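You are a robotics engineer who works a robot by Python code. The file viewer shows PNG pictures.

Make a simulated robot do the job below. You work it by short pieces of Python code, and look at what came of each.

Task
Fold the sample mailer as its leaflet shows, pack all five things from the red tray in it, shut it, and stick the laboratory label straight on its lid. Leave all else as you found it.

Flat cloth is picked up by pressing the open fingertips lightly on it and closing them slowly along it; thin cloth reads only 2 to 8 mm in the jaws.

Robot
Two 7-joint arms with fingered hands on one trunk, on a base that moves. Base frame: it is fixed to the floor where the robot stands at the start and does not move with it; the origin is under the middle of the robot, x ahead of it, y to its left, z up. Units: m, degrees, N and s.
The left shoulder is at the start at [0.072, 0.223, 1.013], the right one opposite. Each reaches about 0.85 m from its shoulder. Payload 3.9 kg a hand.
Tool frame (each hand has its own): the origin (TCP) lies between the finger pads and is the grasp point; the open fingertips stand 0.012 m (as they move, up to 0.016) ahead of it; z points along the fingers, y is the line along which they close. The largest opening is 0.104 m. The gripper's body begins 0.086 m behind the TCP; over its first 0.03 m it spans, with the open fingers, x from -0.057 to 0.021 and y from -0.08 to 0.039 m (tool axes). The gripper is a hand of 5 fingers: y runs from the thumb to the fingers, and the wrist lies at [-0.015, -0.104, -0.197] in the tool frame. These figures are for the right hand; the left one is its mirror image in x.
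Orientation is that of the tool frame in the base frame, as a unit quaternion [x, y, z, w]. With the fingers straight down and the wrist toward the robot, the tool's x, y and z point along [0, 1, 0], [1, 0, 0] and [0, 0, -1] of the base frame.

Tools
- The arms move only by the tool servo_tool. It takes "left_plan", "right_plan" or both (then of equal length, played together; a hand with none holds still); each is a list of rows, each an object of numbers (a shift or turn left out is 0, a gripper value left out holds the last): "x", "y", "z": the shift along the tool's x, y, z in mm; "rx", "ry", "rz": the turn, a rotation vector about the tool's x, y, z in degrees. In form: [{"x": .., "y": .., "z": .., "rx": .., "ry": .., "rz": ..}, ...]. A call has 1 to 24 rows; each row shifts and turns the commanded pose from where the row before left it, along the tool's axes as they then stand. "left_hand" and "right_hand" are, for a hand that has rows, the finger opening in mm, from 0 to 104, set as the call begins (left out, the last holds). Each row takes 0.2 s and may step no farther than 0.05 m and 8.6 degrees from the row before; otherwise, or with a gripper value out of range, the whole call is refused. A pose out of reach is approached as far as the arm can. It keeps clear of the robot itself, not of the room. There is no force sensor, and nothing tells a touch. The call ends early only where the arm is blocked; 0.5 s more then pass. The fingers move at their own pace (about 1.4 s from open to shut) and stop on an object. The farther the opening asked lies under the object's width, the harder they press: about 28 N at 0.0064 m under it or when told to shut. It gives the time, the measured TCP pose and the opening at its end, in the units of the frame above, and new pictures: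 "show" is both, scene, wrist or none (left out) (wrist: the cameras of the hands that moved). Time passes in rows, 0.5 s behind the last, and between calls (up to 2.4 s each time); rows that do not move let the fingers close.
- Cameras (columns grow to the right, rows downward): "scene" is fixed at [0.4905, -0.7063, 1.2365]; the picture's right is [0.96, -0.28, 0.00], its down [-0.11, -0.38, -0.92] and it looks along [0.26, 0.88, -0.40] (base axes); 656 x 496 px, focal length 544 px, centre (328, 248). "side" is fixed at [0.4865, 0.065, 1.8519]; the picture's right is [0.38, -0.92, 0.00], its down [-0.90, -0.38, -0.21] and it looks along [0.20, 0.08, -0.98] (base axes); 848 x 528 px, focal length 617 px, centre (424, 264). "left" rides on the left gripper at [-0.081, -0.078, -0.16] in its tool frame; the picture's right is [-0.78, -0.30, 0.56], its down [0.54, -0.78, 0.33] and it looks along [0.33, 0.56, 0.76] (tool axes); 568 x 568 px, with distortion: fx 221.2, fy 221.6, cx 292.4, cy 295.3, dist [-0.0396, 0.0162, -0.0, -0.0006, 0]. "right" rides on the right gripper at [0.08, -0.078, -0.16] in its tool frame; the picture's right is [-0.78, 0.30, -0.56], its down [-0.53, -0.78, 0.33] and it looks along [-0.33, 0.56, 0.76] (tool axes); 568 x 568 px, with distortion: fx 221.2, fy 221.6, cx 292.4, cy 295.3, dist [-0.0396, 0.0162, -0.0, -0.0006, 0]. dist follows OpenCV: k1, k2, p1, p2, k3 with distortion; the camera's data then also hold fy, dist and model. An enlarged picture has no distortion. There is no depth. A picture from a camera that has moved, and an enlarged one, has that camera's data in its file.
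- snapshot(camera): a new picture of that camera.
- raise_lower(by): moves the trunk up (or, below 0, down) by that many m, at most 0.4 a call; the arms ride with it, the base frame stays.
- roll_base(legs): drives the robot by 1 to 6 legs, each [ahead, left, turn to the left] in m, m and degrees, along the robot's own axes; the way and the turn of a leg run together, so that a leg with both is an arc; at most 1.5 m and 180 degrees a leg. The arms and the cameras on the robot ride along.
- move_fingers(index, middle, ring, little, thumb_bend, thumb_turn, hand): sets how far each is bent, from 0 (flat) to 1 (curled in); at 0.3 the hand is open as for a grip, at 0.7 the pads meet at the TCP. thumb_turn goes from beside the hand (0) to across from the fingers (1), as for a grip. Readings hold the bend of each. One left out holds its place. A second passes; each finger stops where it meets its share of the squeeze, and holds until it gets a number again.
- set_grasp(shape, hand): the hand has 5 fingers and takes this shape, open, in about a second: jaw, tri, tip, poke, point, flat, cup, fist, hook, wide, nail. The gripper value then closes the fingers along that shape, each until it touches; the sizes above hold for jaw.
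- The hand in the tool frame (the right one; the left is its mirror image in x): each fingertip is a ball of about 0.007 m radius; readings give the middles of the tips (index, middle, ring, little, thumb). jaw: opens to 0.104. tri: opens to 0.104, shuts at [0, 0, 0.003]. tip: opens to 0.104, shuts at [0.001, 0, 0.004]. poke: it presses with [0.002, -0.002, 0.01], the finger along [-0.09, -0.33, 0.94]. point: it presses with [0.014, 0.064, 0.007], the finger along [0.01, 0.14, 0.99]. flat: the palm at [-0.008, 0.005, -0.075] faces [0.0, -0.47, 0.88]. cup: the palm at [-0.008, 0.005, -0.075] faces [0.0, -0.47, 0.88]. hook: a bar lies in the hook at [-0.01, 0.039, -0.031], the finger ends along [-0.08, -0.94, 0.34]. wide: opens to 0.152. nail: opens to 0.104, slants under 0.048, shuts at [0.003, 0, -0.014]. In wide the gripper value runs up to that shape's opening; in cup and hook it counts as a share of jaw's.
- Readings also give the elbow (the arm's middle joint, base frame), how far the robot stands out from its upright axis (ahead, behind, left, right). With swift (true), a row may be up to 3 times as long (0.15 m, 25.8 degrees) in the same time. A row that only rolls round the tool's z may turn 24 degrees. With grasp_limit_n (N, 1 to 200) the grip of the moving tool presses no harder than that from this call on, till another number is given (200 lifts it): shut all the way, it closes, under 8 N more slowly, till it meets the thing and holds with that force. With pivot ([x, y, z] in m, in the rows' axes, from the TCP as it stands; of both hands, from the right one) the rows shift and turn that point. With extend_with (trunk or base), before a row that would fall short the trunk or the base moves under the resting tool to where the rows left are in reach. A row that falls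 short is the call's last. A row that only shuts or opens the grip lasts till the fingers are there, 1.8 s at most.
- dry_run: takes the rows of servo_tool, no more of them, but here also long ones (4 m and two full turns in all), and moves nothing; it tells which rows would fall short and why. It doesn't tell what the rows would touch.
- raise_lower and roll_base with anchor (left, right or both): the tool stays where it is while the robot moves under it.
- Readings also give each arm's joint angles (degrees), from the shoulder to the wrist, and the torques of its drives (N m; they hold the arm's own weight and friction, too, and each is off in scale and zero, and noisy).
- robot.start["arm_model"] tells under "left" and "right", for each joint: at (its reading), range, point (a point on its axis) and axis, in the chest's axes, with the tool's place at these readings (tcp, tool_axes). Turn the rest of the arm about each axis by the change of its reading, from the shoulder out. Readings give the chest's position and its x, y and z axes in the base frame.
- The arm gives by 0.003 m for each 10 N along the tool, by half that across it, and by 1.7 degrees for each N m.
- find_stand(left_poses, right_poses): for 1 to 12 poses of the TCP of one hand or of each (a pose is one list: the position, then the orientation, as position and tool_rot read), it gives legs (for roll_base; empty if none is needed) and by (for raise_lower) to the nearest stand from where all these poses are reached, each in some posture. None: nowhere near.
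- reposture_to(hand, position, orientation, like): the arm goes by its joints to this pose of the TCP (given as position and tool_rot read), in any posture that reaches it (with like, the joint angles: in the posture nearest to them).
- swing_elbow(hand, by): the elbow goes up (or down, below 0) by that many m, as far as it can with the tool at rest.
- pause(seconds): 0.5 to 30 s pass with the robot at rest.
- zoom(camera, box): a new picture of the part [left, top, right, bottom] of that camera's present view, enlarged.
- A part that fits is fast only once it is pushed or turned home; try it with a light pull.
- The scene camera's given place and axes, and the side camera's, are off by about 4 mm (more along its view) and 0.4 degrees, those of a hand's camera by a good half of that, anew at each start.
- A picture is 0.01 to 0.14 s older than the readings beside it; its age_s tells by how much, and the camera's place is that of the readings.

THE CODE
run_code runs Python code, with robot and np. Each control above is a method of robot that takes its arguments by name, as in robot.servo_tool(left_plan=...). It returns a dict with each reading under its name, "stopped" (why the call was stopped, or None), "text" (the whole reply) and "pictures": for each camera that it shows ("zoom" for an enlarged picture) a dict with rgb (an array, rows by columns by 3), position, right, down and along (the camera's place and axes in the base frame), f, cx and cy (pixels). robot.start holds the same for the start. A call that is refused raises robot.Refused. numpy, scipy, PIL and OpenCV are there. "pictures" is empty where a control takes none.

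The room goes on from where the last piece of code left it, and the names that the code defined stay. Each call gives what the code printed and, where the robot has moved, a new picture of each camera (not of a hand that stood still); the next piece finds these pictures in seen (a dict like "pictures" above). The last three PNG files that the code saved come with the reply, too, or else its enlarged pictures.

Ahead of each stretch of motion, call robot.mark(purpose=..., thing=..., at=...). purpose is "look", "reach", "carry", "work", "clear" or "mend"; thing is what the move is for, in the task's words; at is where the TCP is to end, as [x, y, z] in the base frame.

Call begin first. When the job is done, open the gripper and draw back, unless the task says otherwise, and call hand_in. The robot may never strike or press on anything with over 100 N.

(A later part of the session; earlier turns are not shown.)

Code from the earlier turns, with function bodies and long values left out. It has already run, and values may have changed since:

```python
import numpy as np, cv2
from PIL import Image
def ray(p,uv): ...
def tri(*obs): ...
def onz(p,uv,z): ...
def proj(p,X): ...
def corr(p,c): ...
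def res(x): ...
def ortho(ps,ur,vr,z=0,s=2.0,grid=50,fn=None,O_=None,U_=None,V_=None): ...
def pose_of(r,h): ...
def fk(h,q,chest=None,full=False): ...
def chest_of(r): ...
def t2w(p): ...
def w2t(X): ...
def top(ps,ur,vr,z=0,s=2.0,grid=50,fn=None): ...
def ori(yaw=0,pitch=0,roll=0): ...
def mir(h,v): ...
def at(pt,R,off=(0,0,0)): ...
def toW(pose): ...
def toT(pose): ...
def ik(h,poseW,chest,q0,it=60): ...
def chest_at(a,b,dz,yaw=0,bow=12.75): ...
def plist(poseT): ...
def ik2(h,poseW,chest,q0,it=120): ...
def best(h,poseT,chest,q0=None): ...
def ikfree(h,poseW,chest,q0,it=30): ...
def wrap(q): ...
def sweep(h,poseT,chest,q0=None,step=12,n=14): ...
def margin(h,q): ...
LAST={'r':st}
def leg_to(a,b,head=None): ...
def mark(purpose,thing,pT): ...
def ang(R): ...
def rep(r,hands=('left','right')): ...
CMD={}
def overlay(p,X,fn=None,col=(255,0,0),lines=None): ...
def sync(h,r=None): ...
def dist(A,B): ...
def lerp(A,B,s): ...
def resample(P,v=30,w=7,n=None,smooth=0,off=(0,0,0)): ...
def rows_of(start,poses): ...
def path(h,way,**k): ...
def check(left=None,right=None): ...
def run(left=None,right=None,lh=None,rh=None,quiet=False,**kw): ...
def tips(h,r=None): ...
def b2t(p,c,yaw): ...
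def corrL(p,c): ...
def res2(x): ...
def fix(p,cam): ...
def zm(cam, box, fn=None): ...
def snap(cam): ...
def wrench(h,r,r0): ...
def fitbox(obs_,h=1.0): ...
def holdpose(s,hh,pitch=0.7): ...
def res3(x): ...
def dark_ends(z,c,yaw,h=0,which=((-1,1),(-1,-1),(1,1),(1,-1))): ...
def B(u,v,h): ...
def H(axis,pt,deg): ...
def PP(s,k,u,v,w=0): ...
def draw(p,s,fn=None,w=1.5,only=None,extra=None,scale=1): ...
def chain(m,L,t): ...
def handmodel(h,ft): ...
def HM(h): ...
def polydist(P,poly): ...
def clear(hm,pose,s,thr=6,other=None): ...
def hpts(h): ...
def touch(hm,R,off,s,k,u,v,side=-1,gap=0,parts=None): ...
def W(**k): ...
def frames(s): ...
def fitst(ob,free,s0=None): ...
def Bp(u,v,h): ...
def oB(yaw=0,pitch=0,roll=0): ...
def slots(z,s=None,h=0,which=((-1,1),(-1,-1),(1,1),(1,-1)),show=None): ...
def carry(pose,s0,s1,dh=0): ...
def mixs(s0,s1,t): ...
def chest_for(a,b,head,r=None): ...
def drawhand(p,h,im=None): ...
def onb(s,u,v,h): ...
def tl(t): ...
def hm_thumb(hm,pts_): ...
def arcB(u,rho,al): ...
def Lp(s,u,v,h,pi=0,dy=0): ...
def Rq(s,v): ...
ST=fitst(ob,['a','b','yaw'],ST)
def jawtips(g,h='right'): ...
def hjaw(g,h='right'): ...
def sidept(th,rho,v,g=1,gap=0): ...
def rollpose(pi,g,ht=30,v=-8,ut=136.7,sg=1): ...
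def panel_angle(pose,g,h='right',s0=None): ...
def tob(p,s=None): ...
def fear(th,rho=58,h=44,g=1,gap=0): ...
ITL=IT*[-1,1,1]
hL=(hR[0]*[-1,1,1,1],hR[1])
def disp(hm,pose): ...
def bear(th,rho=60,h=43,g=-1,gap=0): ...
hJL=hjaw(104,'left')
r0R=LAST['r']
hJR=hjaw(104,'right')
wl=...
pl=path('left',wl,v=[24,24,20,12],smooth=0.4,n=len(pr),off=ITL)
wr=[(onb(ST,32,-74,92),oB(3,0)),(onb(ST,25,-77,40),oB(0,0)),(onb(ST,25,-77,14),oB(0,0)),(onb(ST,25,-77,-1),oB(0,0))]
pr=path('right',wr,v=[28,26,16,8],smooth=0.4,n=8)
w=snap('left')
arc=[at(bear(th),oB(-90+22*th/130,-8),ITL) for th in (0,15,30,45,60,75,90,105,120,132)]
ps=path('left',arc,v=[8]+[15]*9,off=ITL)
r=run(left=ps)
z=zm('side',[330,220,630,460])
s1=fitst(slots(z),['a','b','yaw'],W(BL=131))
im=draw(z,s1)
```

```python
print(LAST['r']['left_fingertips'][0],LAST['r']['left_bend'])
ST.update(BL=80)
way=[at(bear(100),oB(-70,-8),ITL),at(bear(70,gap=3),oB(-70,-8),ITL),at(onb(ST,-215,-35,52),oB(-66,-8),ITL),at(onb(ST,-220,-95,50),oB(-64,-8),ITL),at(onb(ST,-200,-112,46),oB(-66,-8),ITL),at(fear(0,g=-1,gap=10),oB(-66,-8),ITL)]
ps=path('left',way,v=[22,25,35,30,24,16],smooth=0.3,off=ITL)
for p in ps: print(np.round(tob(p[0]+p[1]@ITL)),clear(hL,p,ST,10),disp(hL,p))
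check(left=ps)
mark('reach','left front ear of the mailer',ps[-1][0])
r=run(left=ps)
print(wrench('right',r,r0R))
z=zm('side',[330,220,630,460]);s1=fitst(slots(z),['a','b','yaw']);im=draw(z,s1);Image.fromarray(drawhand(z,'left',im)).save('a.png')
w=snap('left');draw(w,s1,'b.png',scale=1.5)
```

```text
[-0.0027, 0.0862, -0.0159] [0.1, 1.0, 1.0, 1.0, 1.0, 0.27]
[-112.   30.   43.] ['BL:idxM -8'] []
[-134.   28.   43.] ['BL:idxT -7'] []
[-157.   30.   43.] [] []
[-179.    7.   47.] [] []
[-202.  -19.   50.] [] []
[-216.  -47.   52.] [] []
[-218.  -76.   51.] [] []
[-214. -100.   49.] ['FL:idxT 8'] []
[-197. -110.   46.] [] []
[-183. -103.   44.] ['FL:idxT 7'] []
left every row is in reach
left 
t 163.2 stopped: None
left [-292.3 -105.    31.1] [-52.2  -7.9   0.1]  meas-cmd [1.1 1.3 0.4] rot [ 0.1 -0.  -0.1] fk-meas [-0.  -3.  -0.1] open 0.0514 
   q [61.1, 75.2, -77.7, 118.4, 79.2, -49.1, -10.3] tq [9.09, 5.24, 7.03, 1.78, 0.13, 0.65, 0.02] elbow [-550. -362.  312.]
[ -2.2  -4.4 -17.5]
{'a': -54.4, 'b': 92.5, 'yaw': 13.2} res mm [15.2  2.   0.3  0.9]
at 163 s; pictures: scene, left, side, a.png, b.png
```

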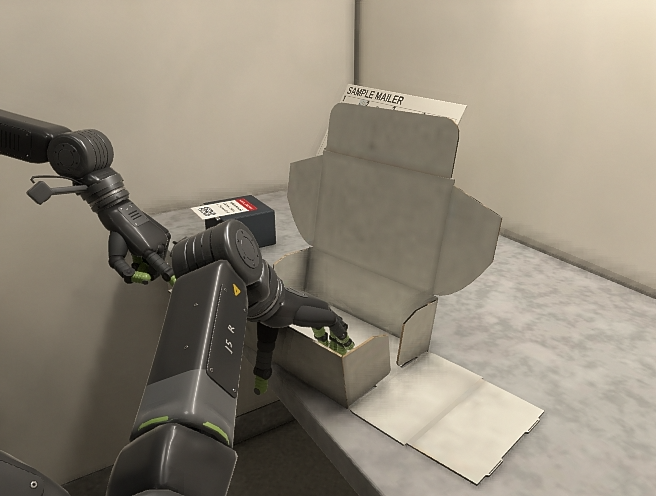

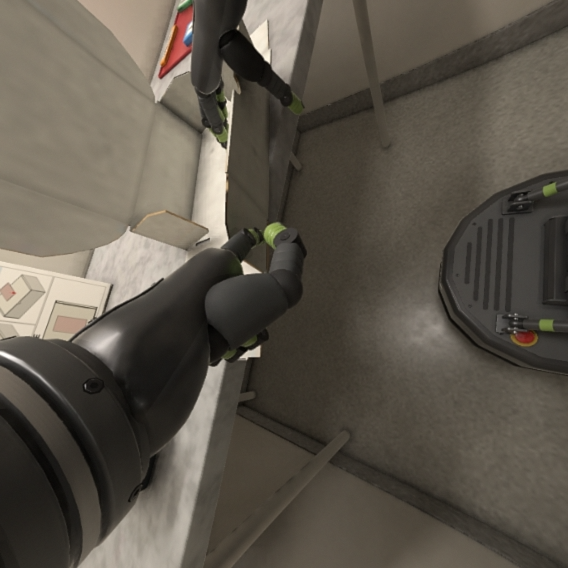

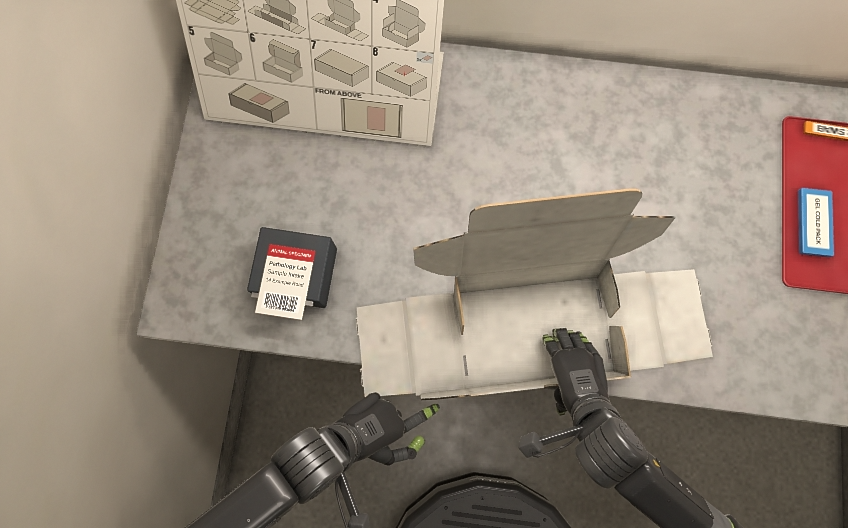

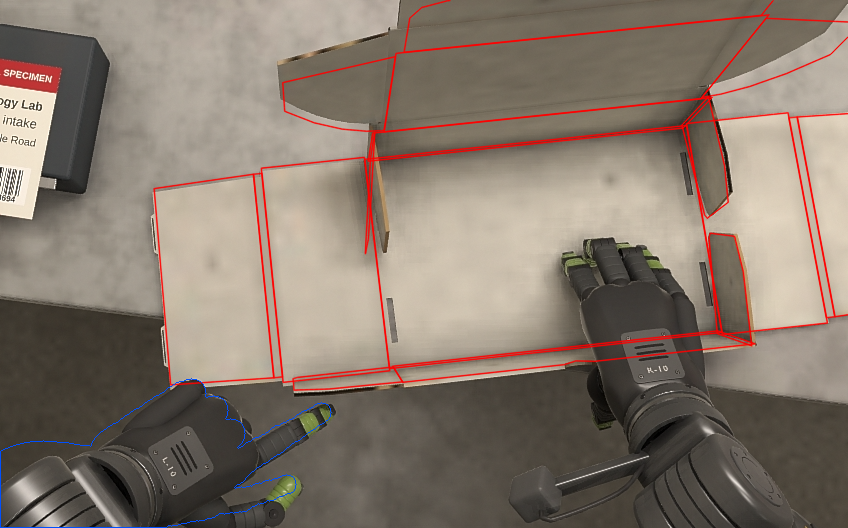

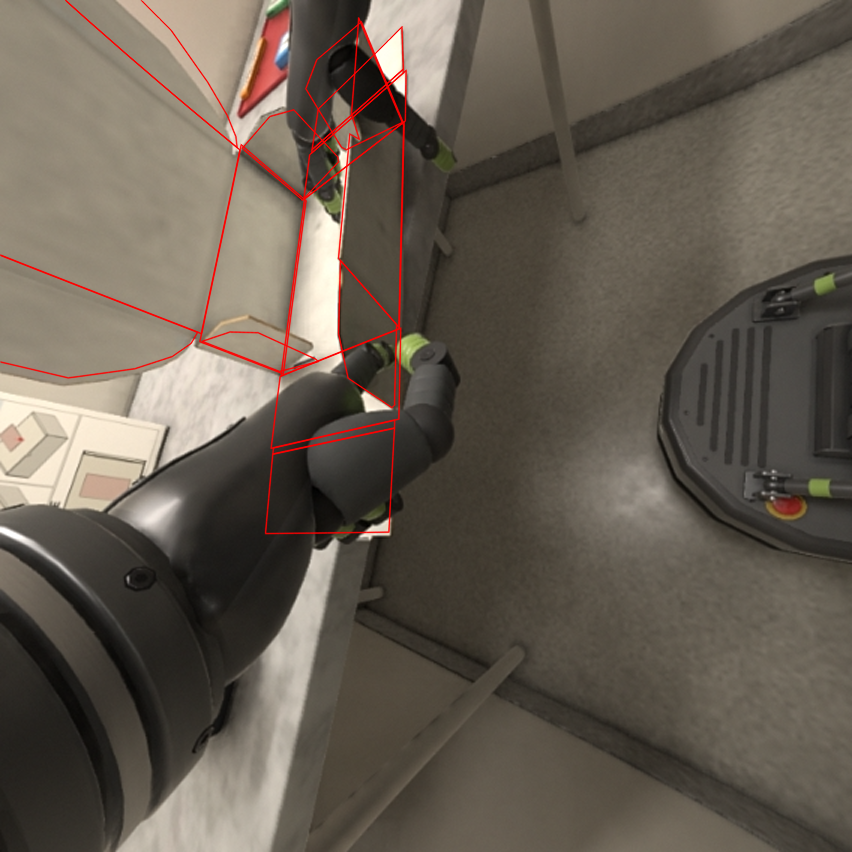

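```python
s1=fitst(slots(z,which=((-1,-1),(1,1),(1,-1))),['a','b','yaw']);ST.update(s1)
s2=fitst([(z,(384,251),'BL',(-201.6,89,0)),(z,(389,233),'BL',(-201.6,144,0)),(z,(373,124),'B',(-125.3,162,0)),(z,(704,87),'B',(125.3,162,0)),(z,(278,63),'LL',(-188.2,289,0)),(w,(312/1.5,345/1.5),'BL',(-201.6,89,0)),(w,(247/1.5,317/1.5),'BL',(-177,156,0))],['B','BL','L'])
ST.update(s2)
arc=[at(fear(th,g=-1),oB(-66-22*th/130,-8),ITL) for th in (0,15,30,45,60,75,90,105,120,130)]
ps=path('left',arc,v=[9]+[14]*9,off=ITL)
print([clear(hL,p,W(FL=th),4) for th,p in zip((0,15,30,45,60,75,90,105,120,130),arc)]);check(left=ps)
mark('work','left front ear of the mailer',ps[-1][0])
r=run(left=ps);print(r['left_fingertips'][0])
z=zm('side',[330,220,630,460]);s1=fitst(slots(z,which=((1,1),(1,-1))),['a','b','yaw'],W(FL=130));im=draw(z,W(FL=130));Image.fromarray(drawhand(z,'left',im)).save('a.png')
```

```text
{'a': -53.8, 'b': 91.6, 'yaw': 13.6} res mm [0.5 0.2 0.3]
{'B': 80.8, 'BL': 91.9, 'L': -1.6} res mm [ 1.2  0.8  2.   4.   0.9  3.6 23.1]
[['FL:idxT -3'], ['FL:idxT -2'], ['FL:idxT -2'], ['FL:idxT -1'], ['FL:idxT -0'], ['FL:idxT 0'], ['FL:idxT -0'], ['FL:idxT -0'], ['FL:idxT -1'], ['FL:idxT -2']]
left every row is in reach
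left 
t 166.7 stopped: None
left [-235.7   15.8   30.5] [-74.1  -7.9  -0.3]  meas-cmd [ 0.4  0.6 -0.2] rot [-0.2 -0.1  0.3] fk-meas [ 0.  -1.7  1. ] open 0.0511 
   q [68.2, 49.1, -75.4, 86.4, 94.3, -62.8, -43.5] tq [15.56, 1.99, 7.44, 1.9, 0.52, 0.39, 0.03] elbow [-477. -246.  272.]
[-0.0107, 0.0919, -0.0194]
{'a': -53.6, 'b': 91.6, 'yaw': 13.6} res mm [0. 0.]
at 167 s; pictures: scene, left, side, a.png
```

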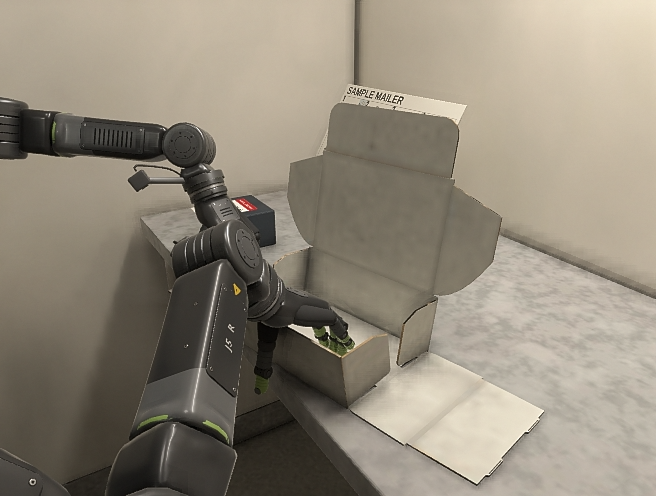

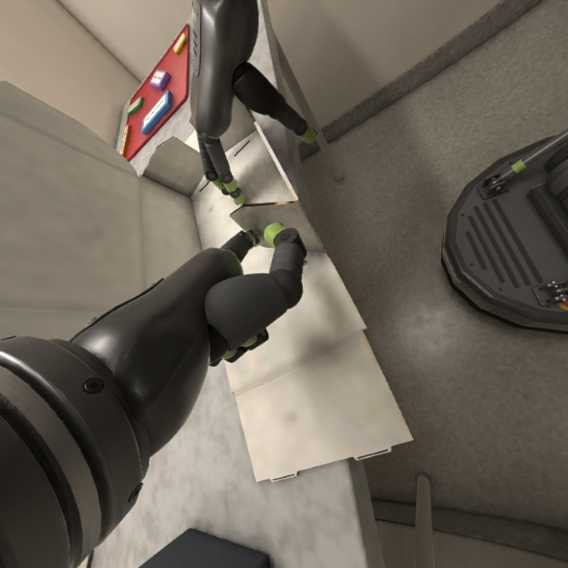

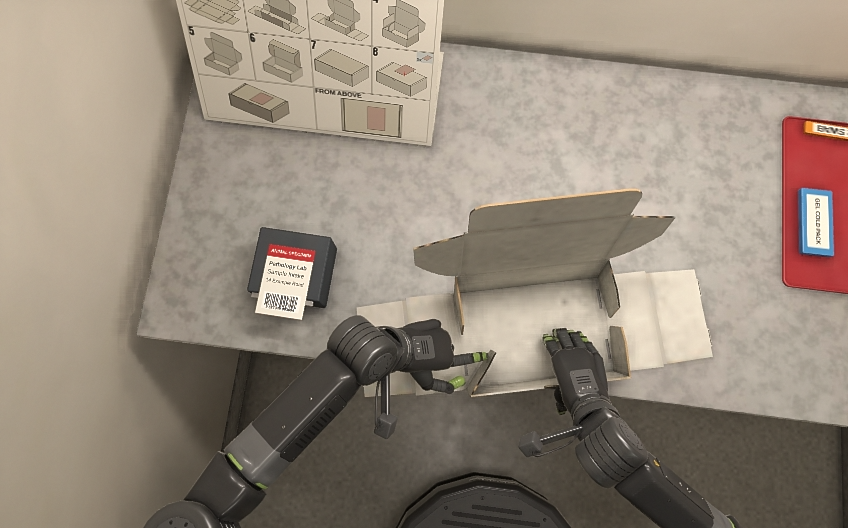

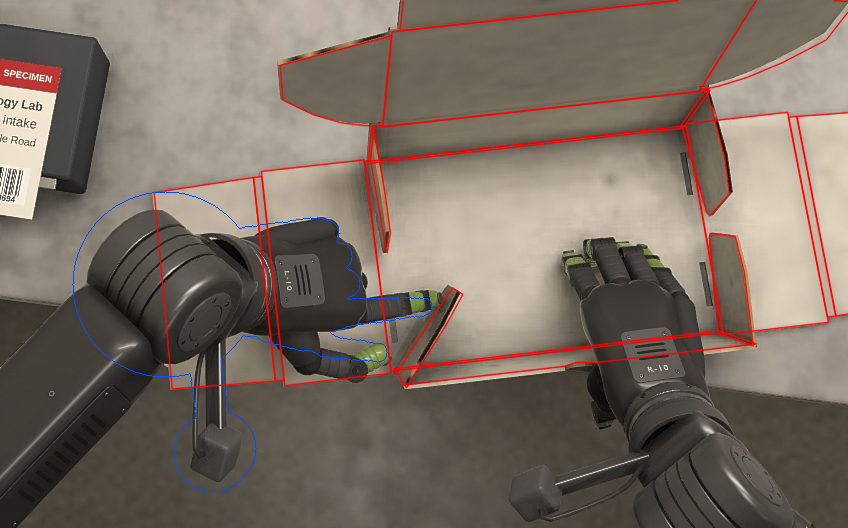

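```python
ST.update(FL=85)
way=[at(fear(100,g=-1),oB(-82,-6),ITL),at(fear(72,g=-1,gap=3),oB(-74,0),ITL),at(onb(ST,-180,-80,42),oB(-60,10),ITL),at(onb(ST,-200,-108,18),oB(-48,22),ITL),at(onb(ST,-204,-104,-14),oB(-40,33),ITL),at(onb(ST,-188,-63,-17),oB(-38,35),ITL)]
ps=path('left',way,v=[22,25,30,28,22,16],w=8,smooth=0.3,off=ITL)
for p in ps: print(np.round(tob(p[0]+p[1]@ITL)),clear(hL,p,ST,10),disp(hL,p))
check(left=ps)
LF=[(th,at(sidept(th,60,v,-1),oB(-y,pi),ITL)) for th,v,y,pi in ((0,-62,38,35),(12,-61,39,34),(25,-57,42,31),(45,-48,48,25),(70,-36,60,15),(85,-30,68,9),(95,-28,72,6))]
for th,p in LF: print('lift',th,clear(hL,p,W(SL=th),10),disp(hL,p))
```

```text
[-114.  -33.   44.] ['FL:idxM -8'] []
[-136.  -33.   44.] ['FL:idxT -3'] []
[-156.  -41.   44.] [] []
[-168.  -60.   43.] [] []
[-179.  -78.   41.] [] []
[-188.  -92.   32.] [] []
[-197. -104.   21.] [] []
[-202. -106.    5.] [] []
[-203. -104.  -11.] [] []
[-199.  -91.  -15.] ['SL:idxT 7'] []
[-193.  -77.  -16.] ['SL:idxT 6', 'GL:idxT 10'] []
[-188.  -63.  -17.] ['SL:idxT 7', 'GL:idxM 9', 'table:idxT 7'] []
left every row is in reach
left 
lift 0 ['SL:idxT 0', 'GL:idxM 2', 'IL:idxM 5', 'table:idxT 6'] []
lift 12 ['SL:idxT 0', 'GL:idxM 5', 'IL:idxM 8', 'table:idxT 6'] []
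lift 25 ['SL:idxT 0', 'GL:idxM 7', 'IL:idxM 9'] []
lift 45 ['SL:idxT 0'] []
lift 70 ['SL:idxT -0'] []
lift 85 ['FL:idxT 3', 'SL:idxT -0'] []
lift 95 ['FL:idxT -7', 'SL:idxT -0'] []
at 167 s; pictures: scene, side
```

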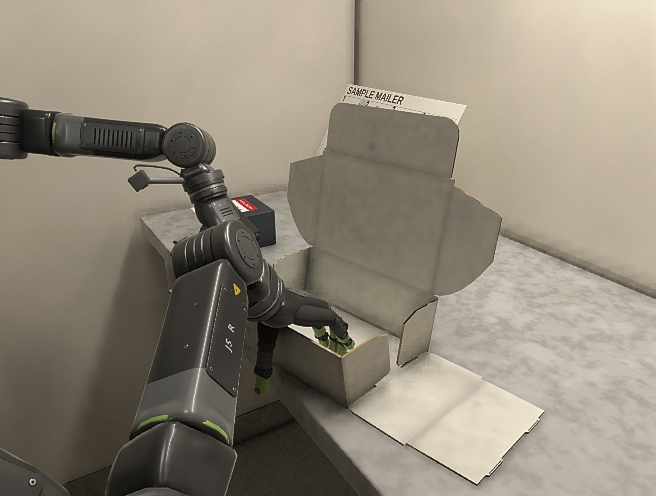

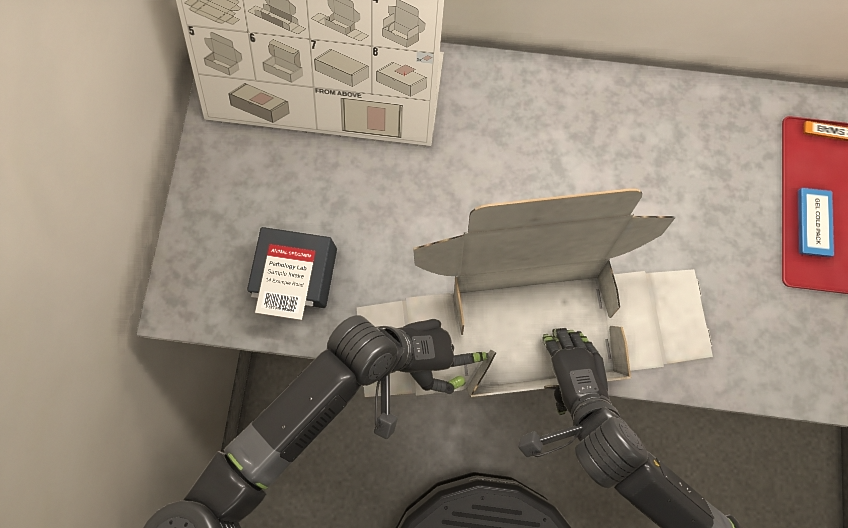

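```python
mark('reach','left side flap of the mailer',ps[-1][0])
r=run(left=ps,right=[(CMD['right'][0]+[0,0,-2.5],CMD['right'][1])])
print(wrench('right',r,r0R),np.round(tob(tips('left')[0]),1))
z=zm('side',[330,220,630,460]);s1=fitst(slots(z,which=((1,1),(1,-1))),['a','b','yaw']);im=draw(z,ST);Image.fromarray(drawhand(z,'left',im)).save('a.png')
```

```text
t 170.2 stopped: None
left [-259.6  -68.7  -95.5] [-24.3  34.8  -0.2]  meas-cmd [-0.1 -1.2 -0.2] rot [-0.3 -0.1  0.1] fk-meas [-0.3 -1.6  1.4] open 0.0515 
   q [-13.0, 42.9, -20.0, 101.5, 3.3, 0.8, 30.5] tq [4.1, 6.29, 4.65, 5.14, -0.06, 0.94, 0.05] elbow [-457. -500.  124.]
right [-13.   26.5   8.5] [13.7  2.9 -0.2]  meas-cmd [-2.2  5.5 12. ] rot [ 2.8  0.5 -0.1] fk-meas [-0.5 -2.5  0.4] open 0.1014 
   q [42.2, 14.4, -54.9, 97.1, 13.9, -78.5, 43.5] tq [5.36, 0.24, -2.73, -1.06, 2.06, -1.46, -0.21] elbow [ 272. -242.  123.]
[ -3.2  -6.4 -19.7] [-188.4  -63.2  -19.7]
{'a': -53.6, 'b': 91.6, 'yaw': 13.6} res mm [0. 0.]
at 170 s; pictures: scene, left, side, a.png
```

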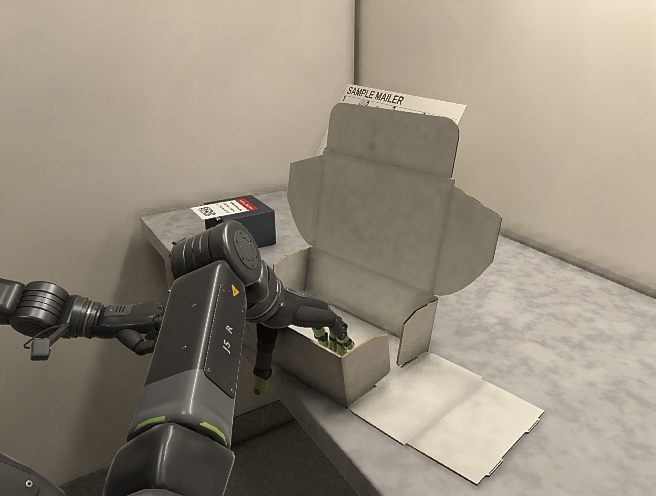

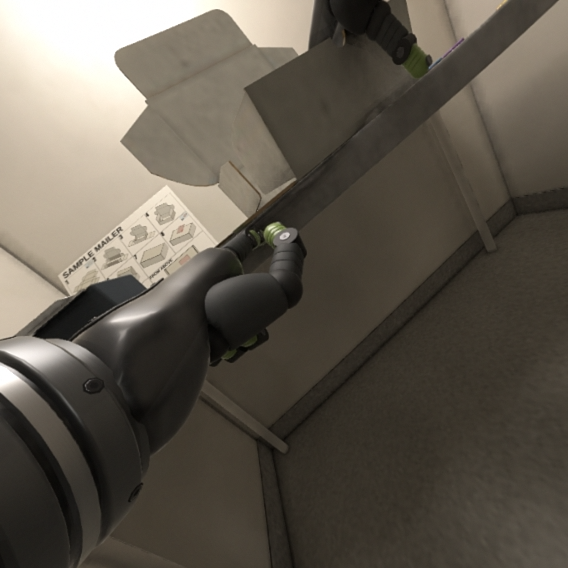

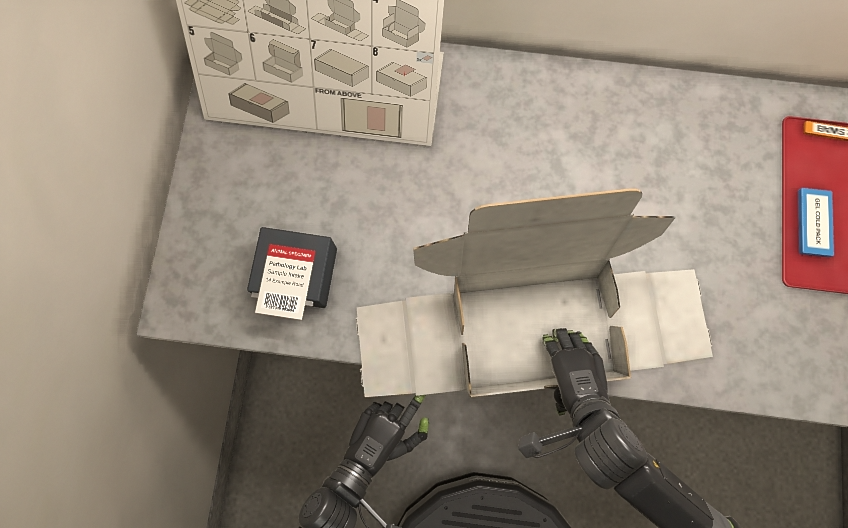

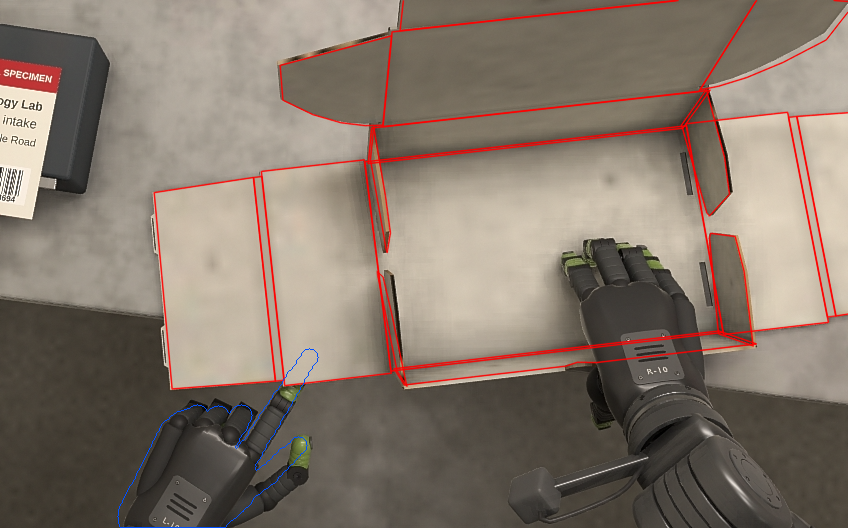

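```python
ps=path('left',[p for th,p in LF],v=[8,12,14,16,18,16,12],w=7,smooth=0.3,off=ITL)
print(len(ps));check(left=ps)
mark('work','left side wall of the mailer',ps[-1][0])
r=run(left=ps)
print(wrench('right',r,r0R),np.round(tob(tips('left')[0]),1),r['left_fingertips'][0])
z=zm('side',[330,220,630,460]);s1=fitst(slots(z,which=((1,1),(1,-1))),['a','b','yaw'],W(SL=90,FL=90));im=draw(z,s1);Image.fromarray(drawhand(z,'left',im)).save('a.png')
w=snap('right');draw(w,s1,'b.png',scale=1.5)
```

```text
9
left every row is in reach
left 
t 173.5 stopped: None
left [-263.7   -5.5   22.6] [-58.3   6.8  -0.2]  meas-cmd [-1.9  0.1  0.9] rot [ 0.2 -0.8  0.1] fk-meas [ 0.4 -3.2  0.2] open 0.0513 
   q [110.5, 53.3, -145.7, 97.3, -15.9, 16.9, 98.0] tq [14.19, -4.67, 6.45, 0.08, 0.34, -0.09, 0.08] elbow [-498. -253.  410.]
[ -3.   -7.7 -19.6] [-136.4  -27.3   56.8] [-0.0115, 0.0948, -0.0231]
{'a': -53.0, 'b': 92.0, 'yaw': 13.5} res mm [0.1 0.1]
at 174 s; pictures: scene, left, side, a.png, b.png
```

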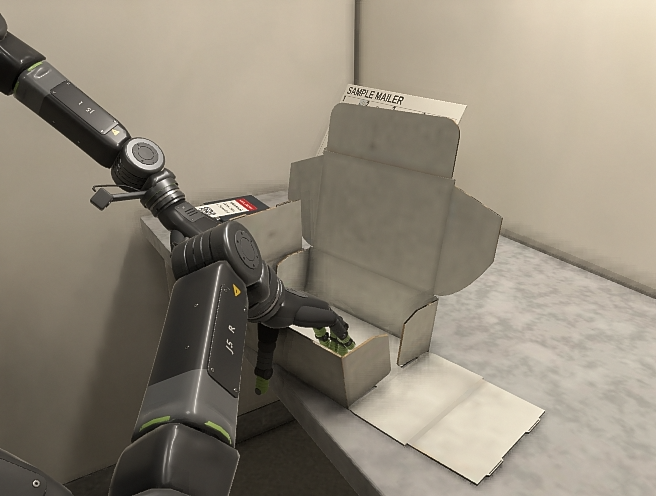

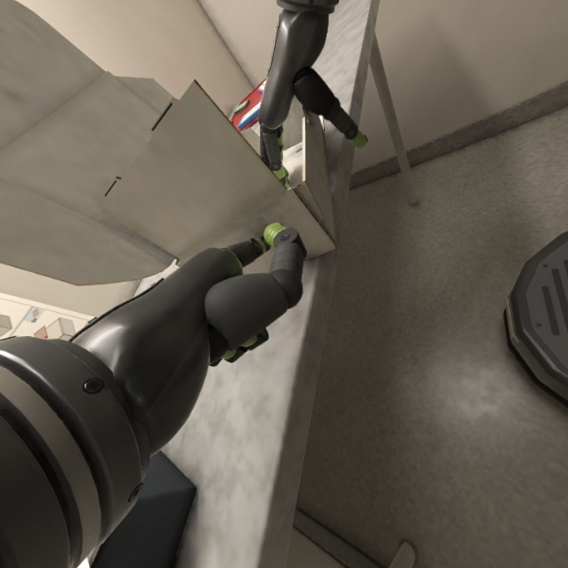

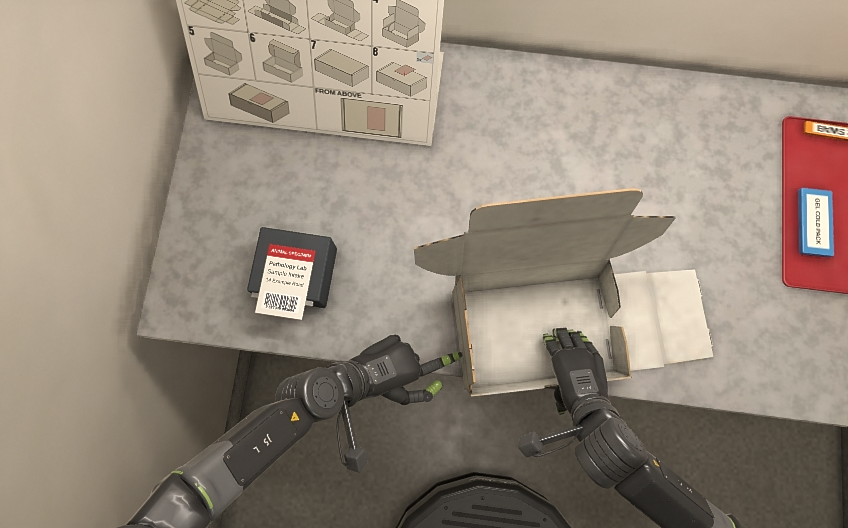

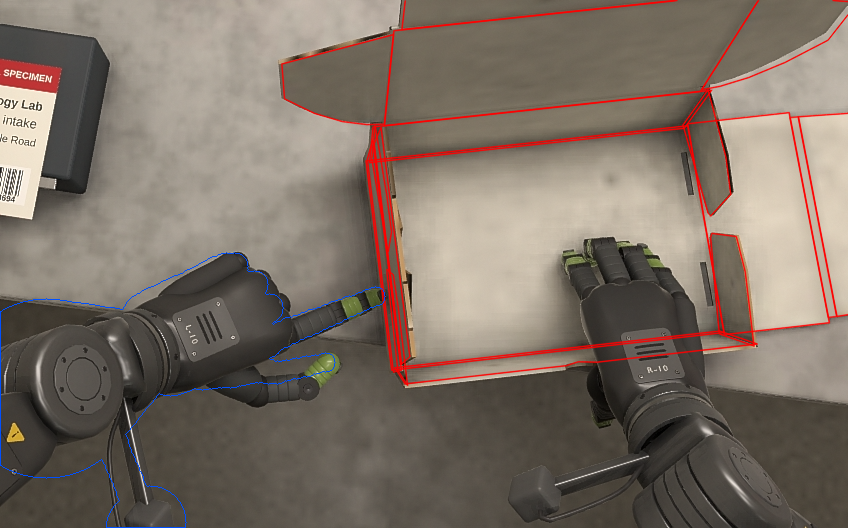

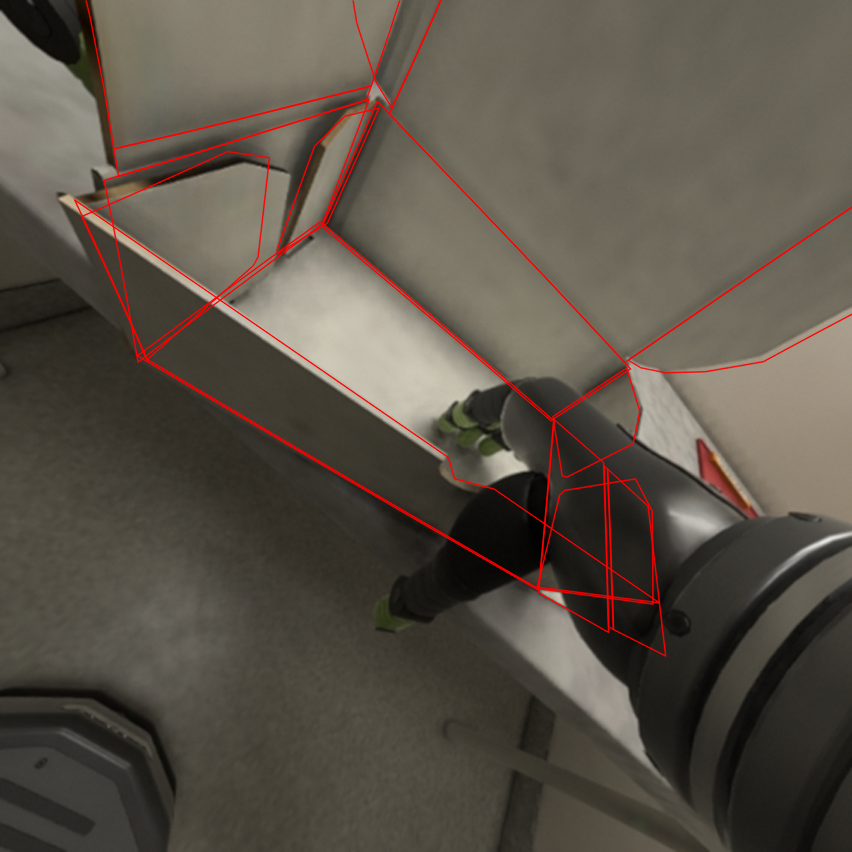

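```python
ST.update(a=s1['a'],b=s1['b'],yaw=s1['yaw'],FL=92,BL=92,F=79)
VR=-4
def fingerpose(u,h,pi,g,sg=-1,v=VR,yaw=90):
    hh='right' if sg>0 else 'left'
    T=jawtips(g,hh);return at(onb(ST,sg*u,v,h),oB(yaw*sg,pi),[0,T[1][1],T[1][2]])
def sidefing(th,rho,pi,g,gap=0,sg=-1):
    t=np.radians(th);return fingerpose(128.2+rho*np.cos(t)+(8.5+gap)*np.sin(t),-1.5+rho*np.sin(t)-(8.5+gap)*np.cos(t),pi,g,sg)
def innerfing(phi,rho,pi,g,sg=-1):
    # second crease moves with the ridge
    s=W(SL=90,IL=phi,SR=90,IR=phi);k='IL' if sg<0 else 'IR'
    p=tob(PP(s,k,sg*(216+rho),0,-8.5));return fingerpose(abs(p[0]),p[2],pi,g,sg)
G0=84;hj=hjaw(G0,'left');oR=(hJR,CMD['right'])
for th,pi in ((52,56),(58,56),(70,54),(80,52),(90,50)):
    p=sidefing(th,135,pi,G0);print('side',th,np.round(tob(p[0]+p[1]@jawtips(G0,'left')[4])),clear(hj,p,W(SL=th),8,oR),disp(hj,p))
for phi,pi in ((0,50),(20,50),(40,50),(55,48),(68,46),(75,45)):
    p=innerfing(phi,52,pi,G0);print('inner',phi,np.round(tob(p[0]+p[1]@jawtips(G0,'left')[4])),clear(hj,p,W(SL=90,IL=phi),8,oR),disp(hj,p))
p0=sidefing(52,135,56,G0,gap=12);PS=(p0[0]+p0[1]@[0,-8,-40],p0[1])
print('PS',np.round(tob(PS[0])),clear(hL,PS,W(SL=52),25),clear(hJL,PS,W(SL=52),25),disp(hL,PS),disp(hJL,PS))
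way=[at(sidept(70,62,-28,-1),oB(-74,14),ITL),at(sidept(48,70,-26,-1,gap=4),oB(-78,26),ITL),at(sidept(45,120,-20,-1,gap=12),oB(-84,42),ITL),PS]
ps=path('left',way,v=28,w=8,smooth=0.4,off=ITL)
for p in ps: print(np.round(tob(p[0]+p[1]@ITL)),clear(hL,p,W(SL=52),10),disp(hL,p))
key=[p0,sidefing(90,135,50,G0),innerfing(68,52,46,G0),rollpose(15,45,sg=-1),rollpose(-5,8,sg=-1)]
check(left=ps+key)
```

```text
side 52 [-275.   -4.   19.] ['IL:midM -5'] ['DISP palm 1']
side 58 [-264.   -4.   27.] ['IL:midM -3'] ['DISP wrist 4']
side 70 [-242.   -4.   43.] ['IL:midT -0'] ['DISP wrist 10']
side 80 [-222.   -4.   53.] ['IL:midT 0'] ['DISP wrist 18']
side 90 [-202.   -4.   59.] ['IL:midT -0'] ['DISP wrist 25']
inner 0 [-202.   -4.   64.] ['IL:midT 0'] []
inner 20 [-182.   -4.   63.] ['IL:midT -0'] []
inner 40 [-164.   -4.   57.] ['IL:midT 0'] ['DISP wrist 21']
inner 55 [-155.   -4.   50.] ['IL:midT 0'] ['DISP wrist 23']
inner 68 [-149.   -4.   43.] ['IL:midT 0'] ['DISP wrist 25']
inner 75 [-147.   -4.   38.] ['IL:midT -0'] []
PS [-298.   -4.   71.] [] ['IL:midT 25', 'table:thT 16'] ['DISP palm 14'] ['DISP palm 14']
[-155.  -28.   54.] ['SL:idxM -9', 'GL:idxM -8', 'IL:idxM -6'] []
[-172.  -27.   48.] ['SL:idxT -4', 'GL:idxT 5', 'IL:idxT 9', 'table:midM 3'] []
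[-189.  -25.   46.] ['table:midM -8'] []
[-208.  -23.   57.] ['table:midM -7'] ['DISP palm 23']
[-226.  -20.   70.] ['table:midT -2'] ['DISP palm 11']
[-237.  -19.   93.] [] ['DISP palm 5']
[-247.  -18.  118.] [] ['DISP palm 1']
[-256.  -17.  143.] [] ['DISP palm 9']
[-266.  -16.  167.] [] ['DISP palm 14']
left every row is in reach
left
at 174 s; pictures: scene, side
```

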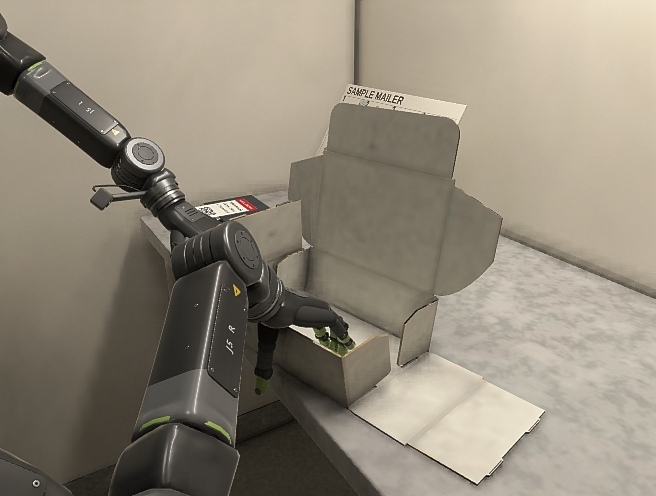

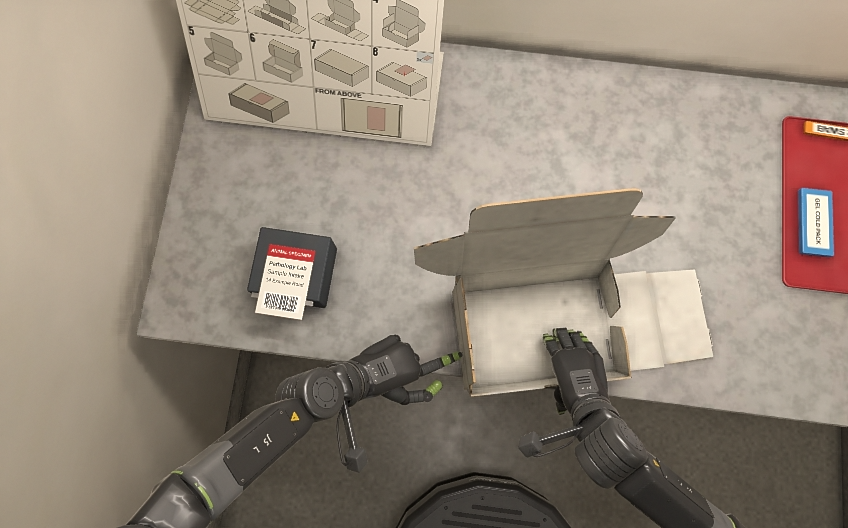

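```python
def sidefing(th,rho,pi,g,gap=0,sg=-1,yaw=90,v=VR):
    t=np.radians(th);return fingerpose(128.2+rho*np.cos(t)+(8.5+gap)*np.sin(t),-1.5+rho*np.sin(t)-(8.5+gap)*np.cos(t),pi,g,sg,v,yaw)
def innerfing(phi,rho,pi,g,sg=-1,yaw=90,v=VR):
    s=W(SL=90,IL=phi,SR=90,IR=phi);k='IL' if sg<0 else 'IR'
    p=tob(PP(s,k,sg*(216+rho),0,-8.5));return fingerpose(abs(p[0]),p[2],pi,g,sg,v,yaw)
for th,pi,y in ((52,54,76),(58,54,76),(70,52,80),(80,50,83),(90,48,86)):
    p=sidefing(th,138,pi,G0,yaw=y);print('side',th,np.round(tob(p[0]+p[1]@jawtips(G0,'left')[4])),clear(hj,p,W(SL=th),8,oR),disp(hj,p))
p0=sidefing(55,138,54,G0,gap=12,yaw=76);PS=(p0[0]+p0[1]@[0,-4,-30],p0[1])
print('PS',np.round(tob(PS[0])),clear(hL,PS,W(SL=55),25),clear(hJL,PS,W(SL=55),25),disp(hL,PS),disp(hJL,PS))
for g in (0,30,60): print(clear(hjaw(g,'left'),PS,W(SL=55),25))
way=[at(sidept(72,62,-28,-1),oB(-72,6),ITL),at(sidept(54,72,-26,-1,gap=2),oB(-72,10),ITL),at(sidept(52,120,-20,-1,gap=12),oB(-74,30),ITL),PS]
ps=path('left',way,v=[20,22,30,30],w=8,smooth=0.4,off=ITL)
for p in ps: print(np.round(tob(p[0]+p[1]@ITL)),clear(hL,p,W(SL=55),10),disp(hL,p))
key=[p0,sidefing(90,135,48,G0,yaw=86),innerfing(68,52,46,G0),rollpose(15,45,sg=-1),rollpose(-5,8,sg=-1)]
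check(left=ps+key)
```

```text
side 52 [-278.  -18.   23.] ['IL:midM -4'] []
side 58 [-266.  -18.   32.] ['IL:midM -2'] []
side 70 [-245.  -15.   48.] ['IL:idxT -1'] []
side 80 [-225.  -12.   58.] ['IL:idxT -0'] []
side 90 [-204.   -9.   64.] ['IL:idxT 0'] []
PS [-283.  -19.   78.] [] ['IL:idxT 16'] [] []
[]
[]
[]
[-150.  -28.   56.] ['SL:idxM -5', 'GL:idxM -8', 'IL:idxM -8'] []
[-168.  -27.   52.] ['SL:idxT -7', 'GL:idxT -0', 'IL:idxM 3'] []
[-185.  -25.   55.] ['SL:idxT 6', 'GL:idxT 6', 'IL:idxT 8'] []
[-199.  -23.   66.] [] []
[-213.  -21.   77.] [] []
[-223.  -20.   97.] [] []
[-231.  -21.  122.] ['IL:idxT 4'] []
[-238.  -21.  148.] [] []
[-246.  -22.  173.] [] []
left every row is in reach
left
at 174 s; pictures: scene, side
```

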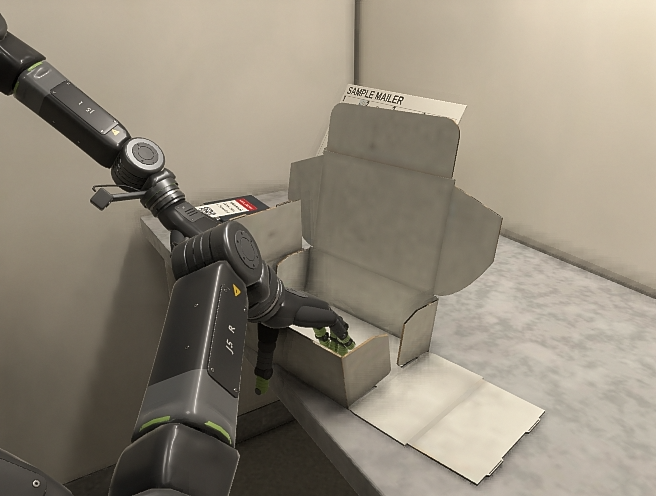

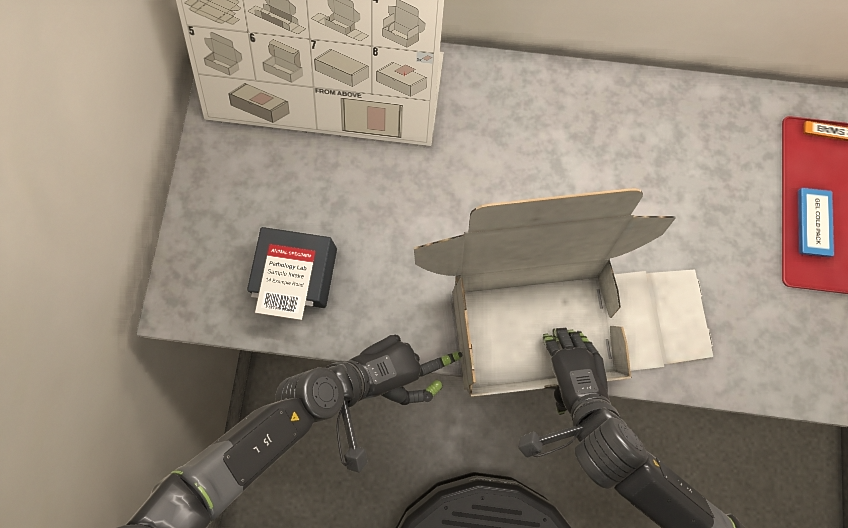

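```python
mark('reach','inner panel of the left side wall',p0[0])
r=run(left=ps,quiet=True)
r=robot.set_grasp(shape='jaw',hand='left');rep(r)
z=zm('side',[300,220,600,460]);im=draw(z,W(SL=57));Image.fromarray(drawhand(z,'left',im)).save('a.png')
w=snap('right');draw(w,W(SL=57),'b.png',scale=1.5)
```

```text
t 177.9 stopped: None
left [-323.5    9.2   77.2] [-62.7  54.2  -0.3]  meas-cmd [ 0.5  1.2 -1.2] rot [-0.2 -0.3 -0.1] fk-meas [ 1.1 -3.   1.2] open 0.0923 
   q [62.8, 66.8, -95.7, 72.1, 20.7, 63.5, 49.4] tq [12.16, 5.71, 6.56, 0.24, 0.8, 0.77, 0.02] elbow [-533. -327.  284.]
right [-13.1  26.3   7.1] [13.7  3.  -0.1]  meas-cmd [-2.2  5.3 10.6] rot [ 2.9  0.6 -0.1] fk-meas [ 0.2 -1.3  1.5] open 0.1014 
   q [43.0, 14.8, -55.4, 97.7, 14.4, -78.9, 44.1] tq [5.33, 0.18, -2.58, -0.99, 2.12, -1.49, -0.16] elbow [ 275. -241.  121.]
at 179 s; pictures: scene, left, side, a.png, b.png
```

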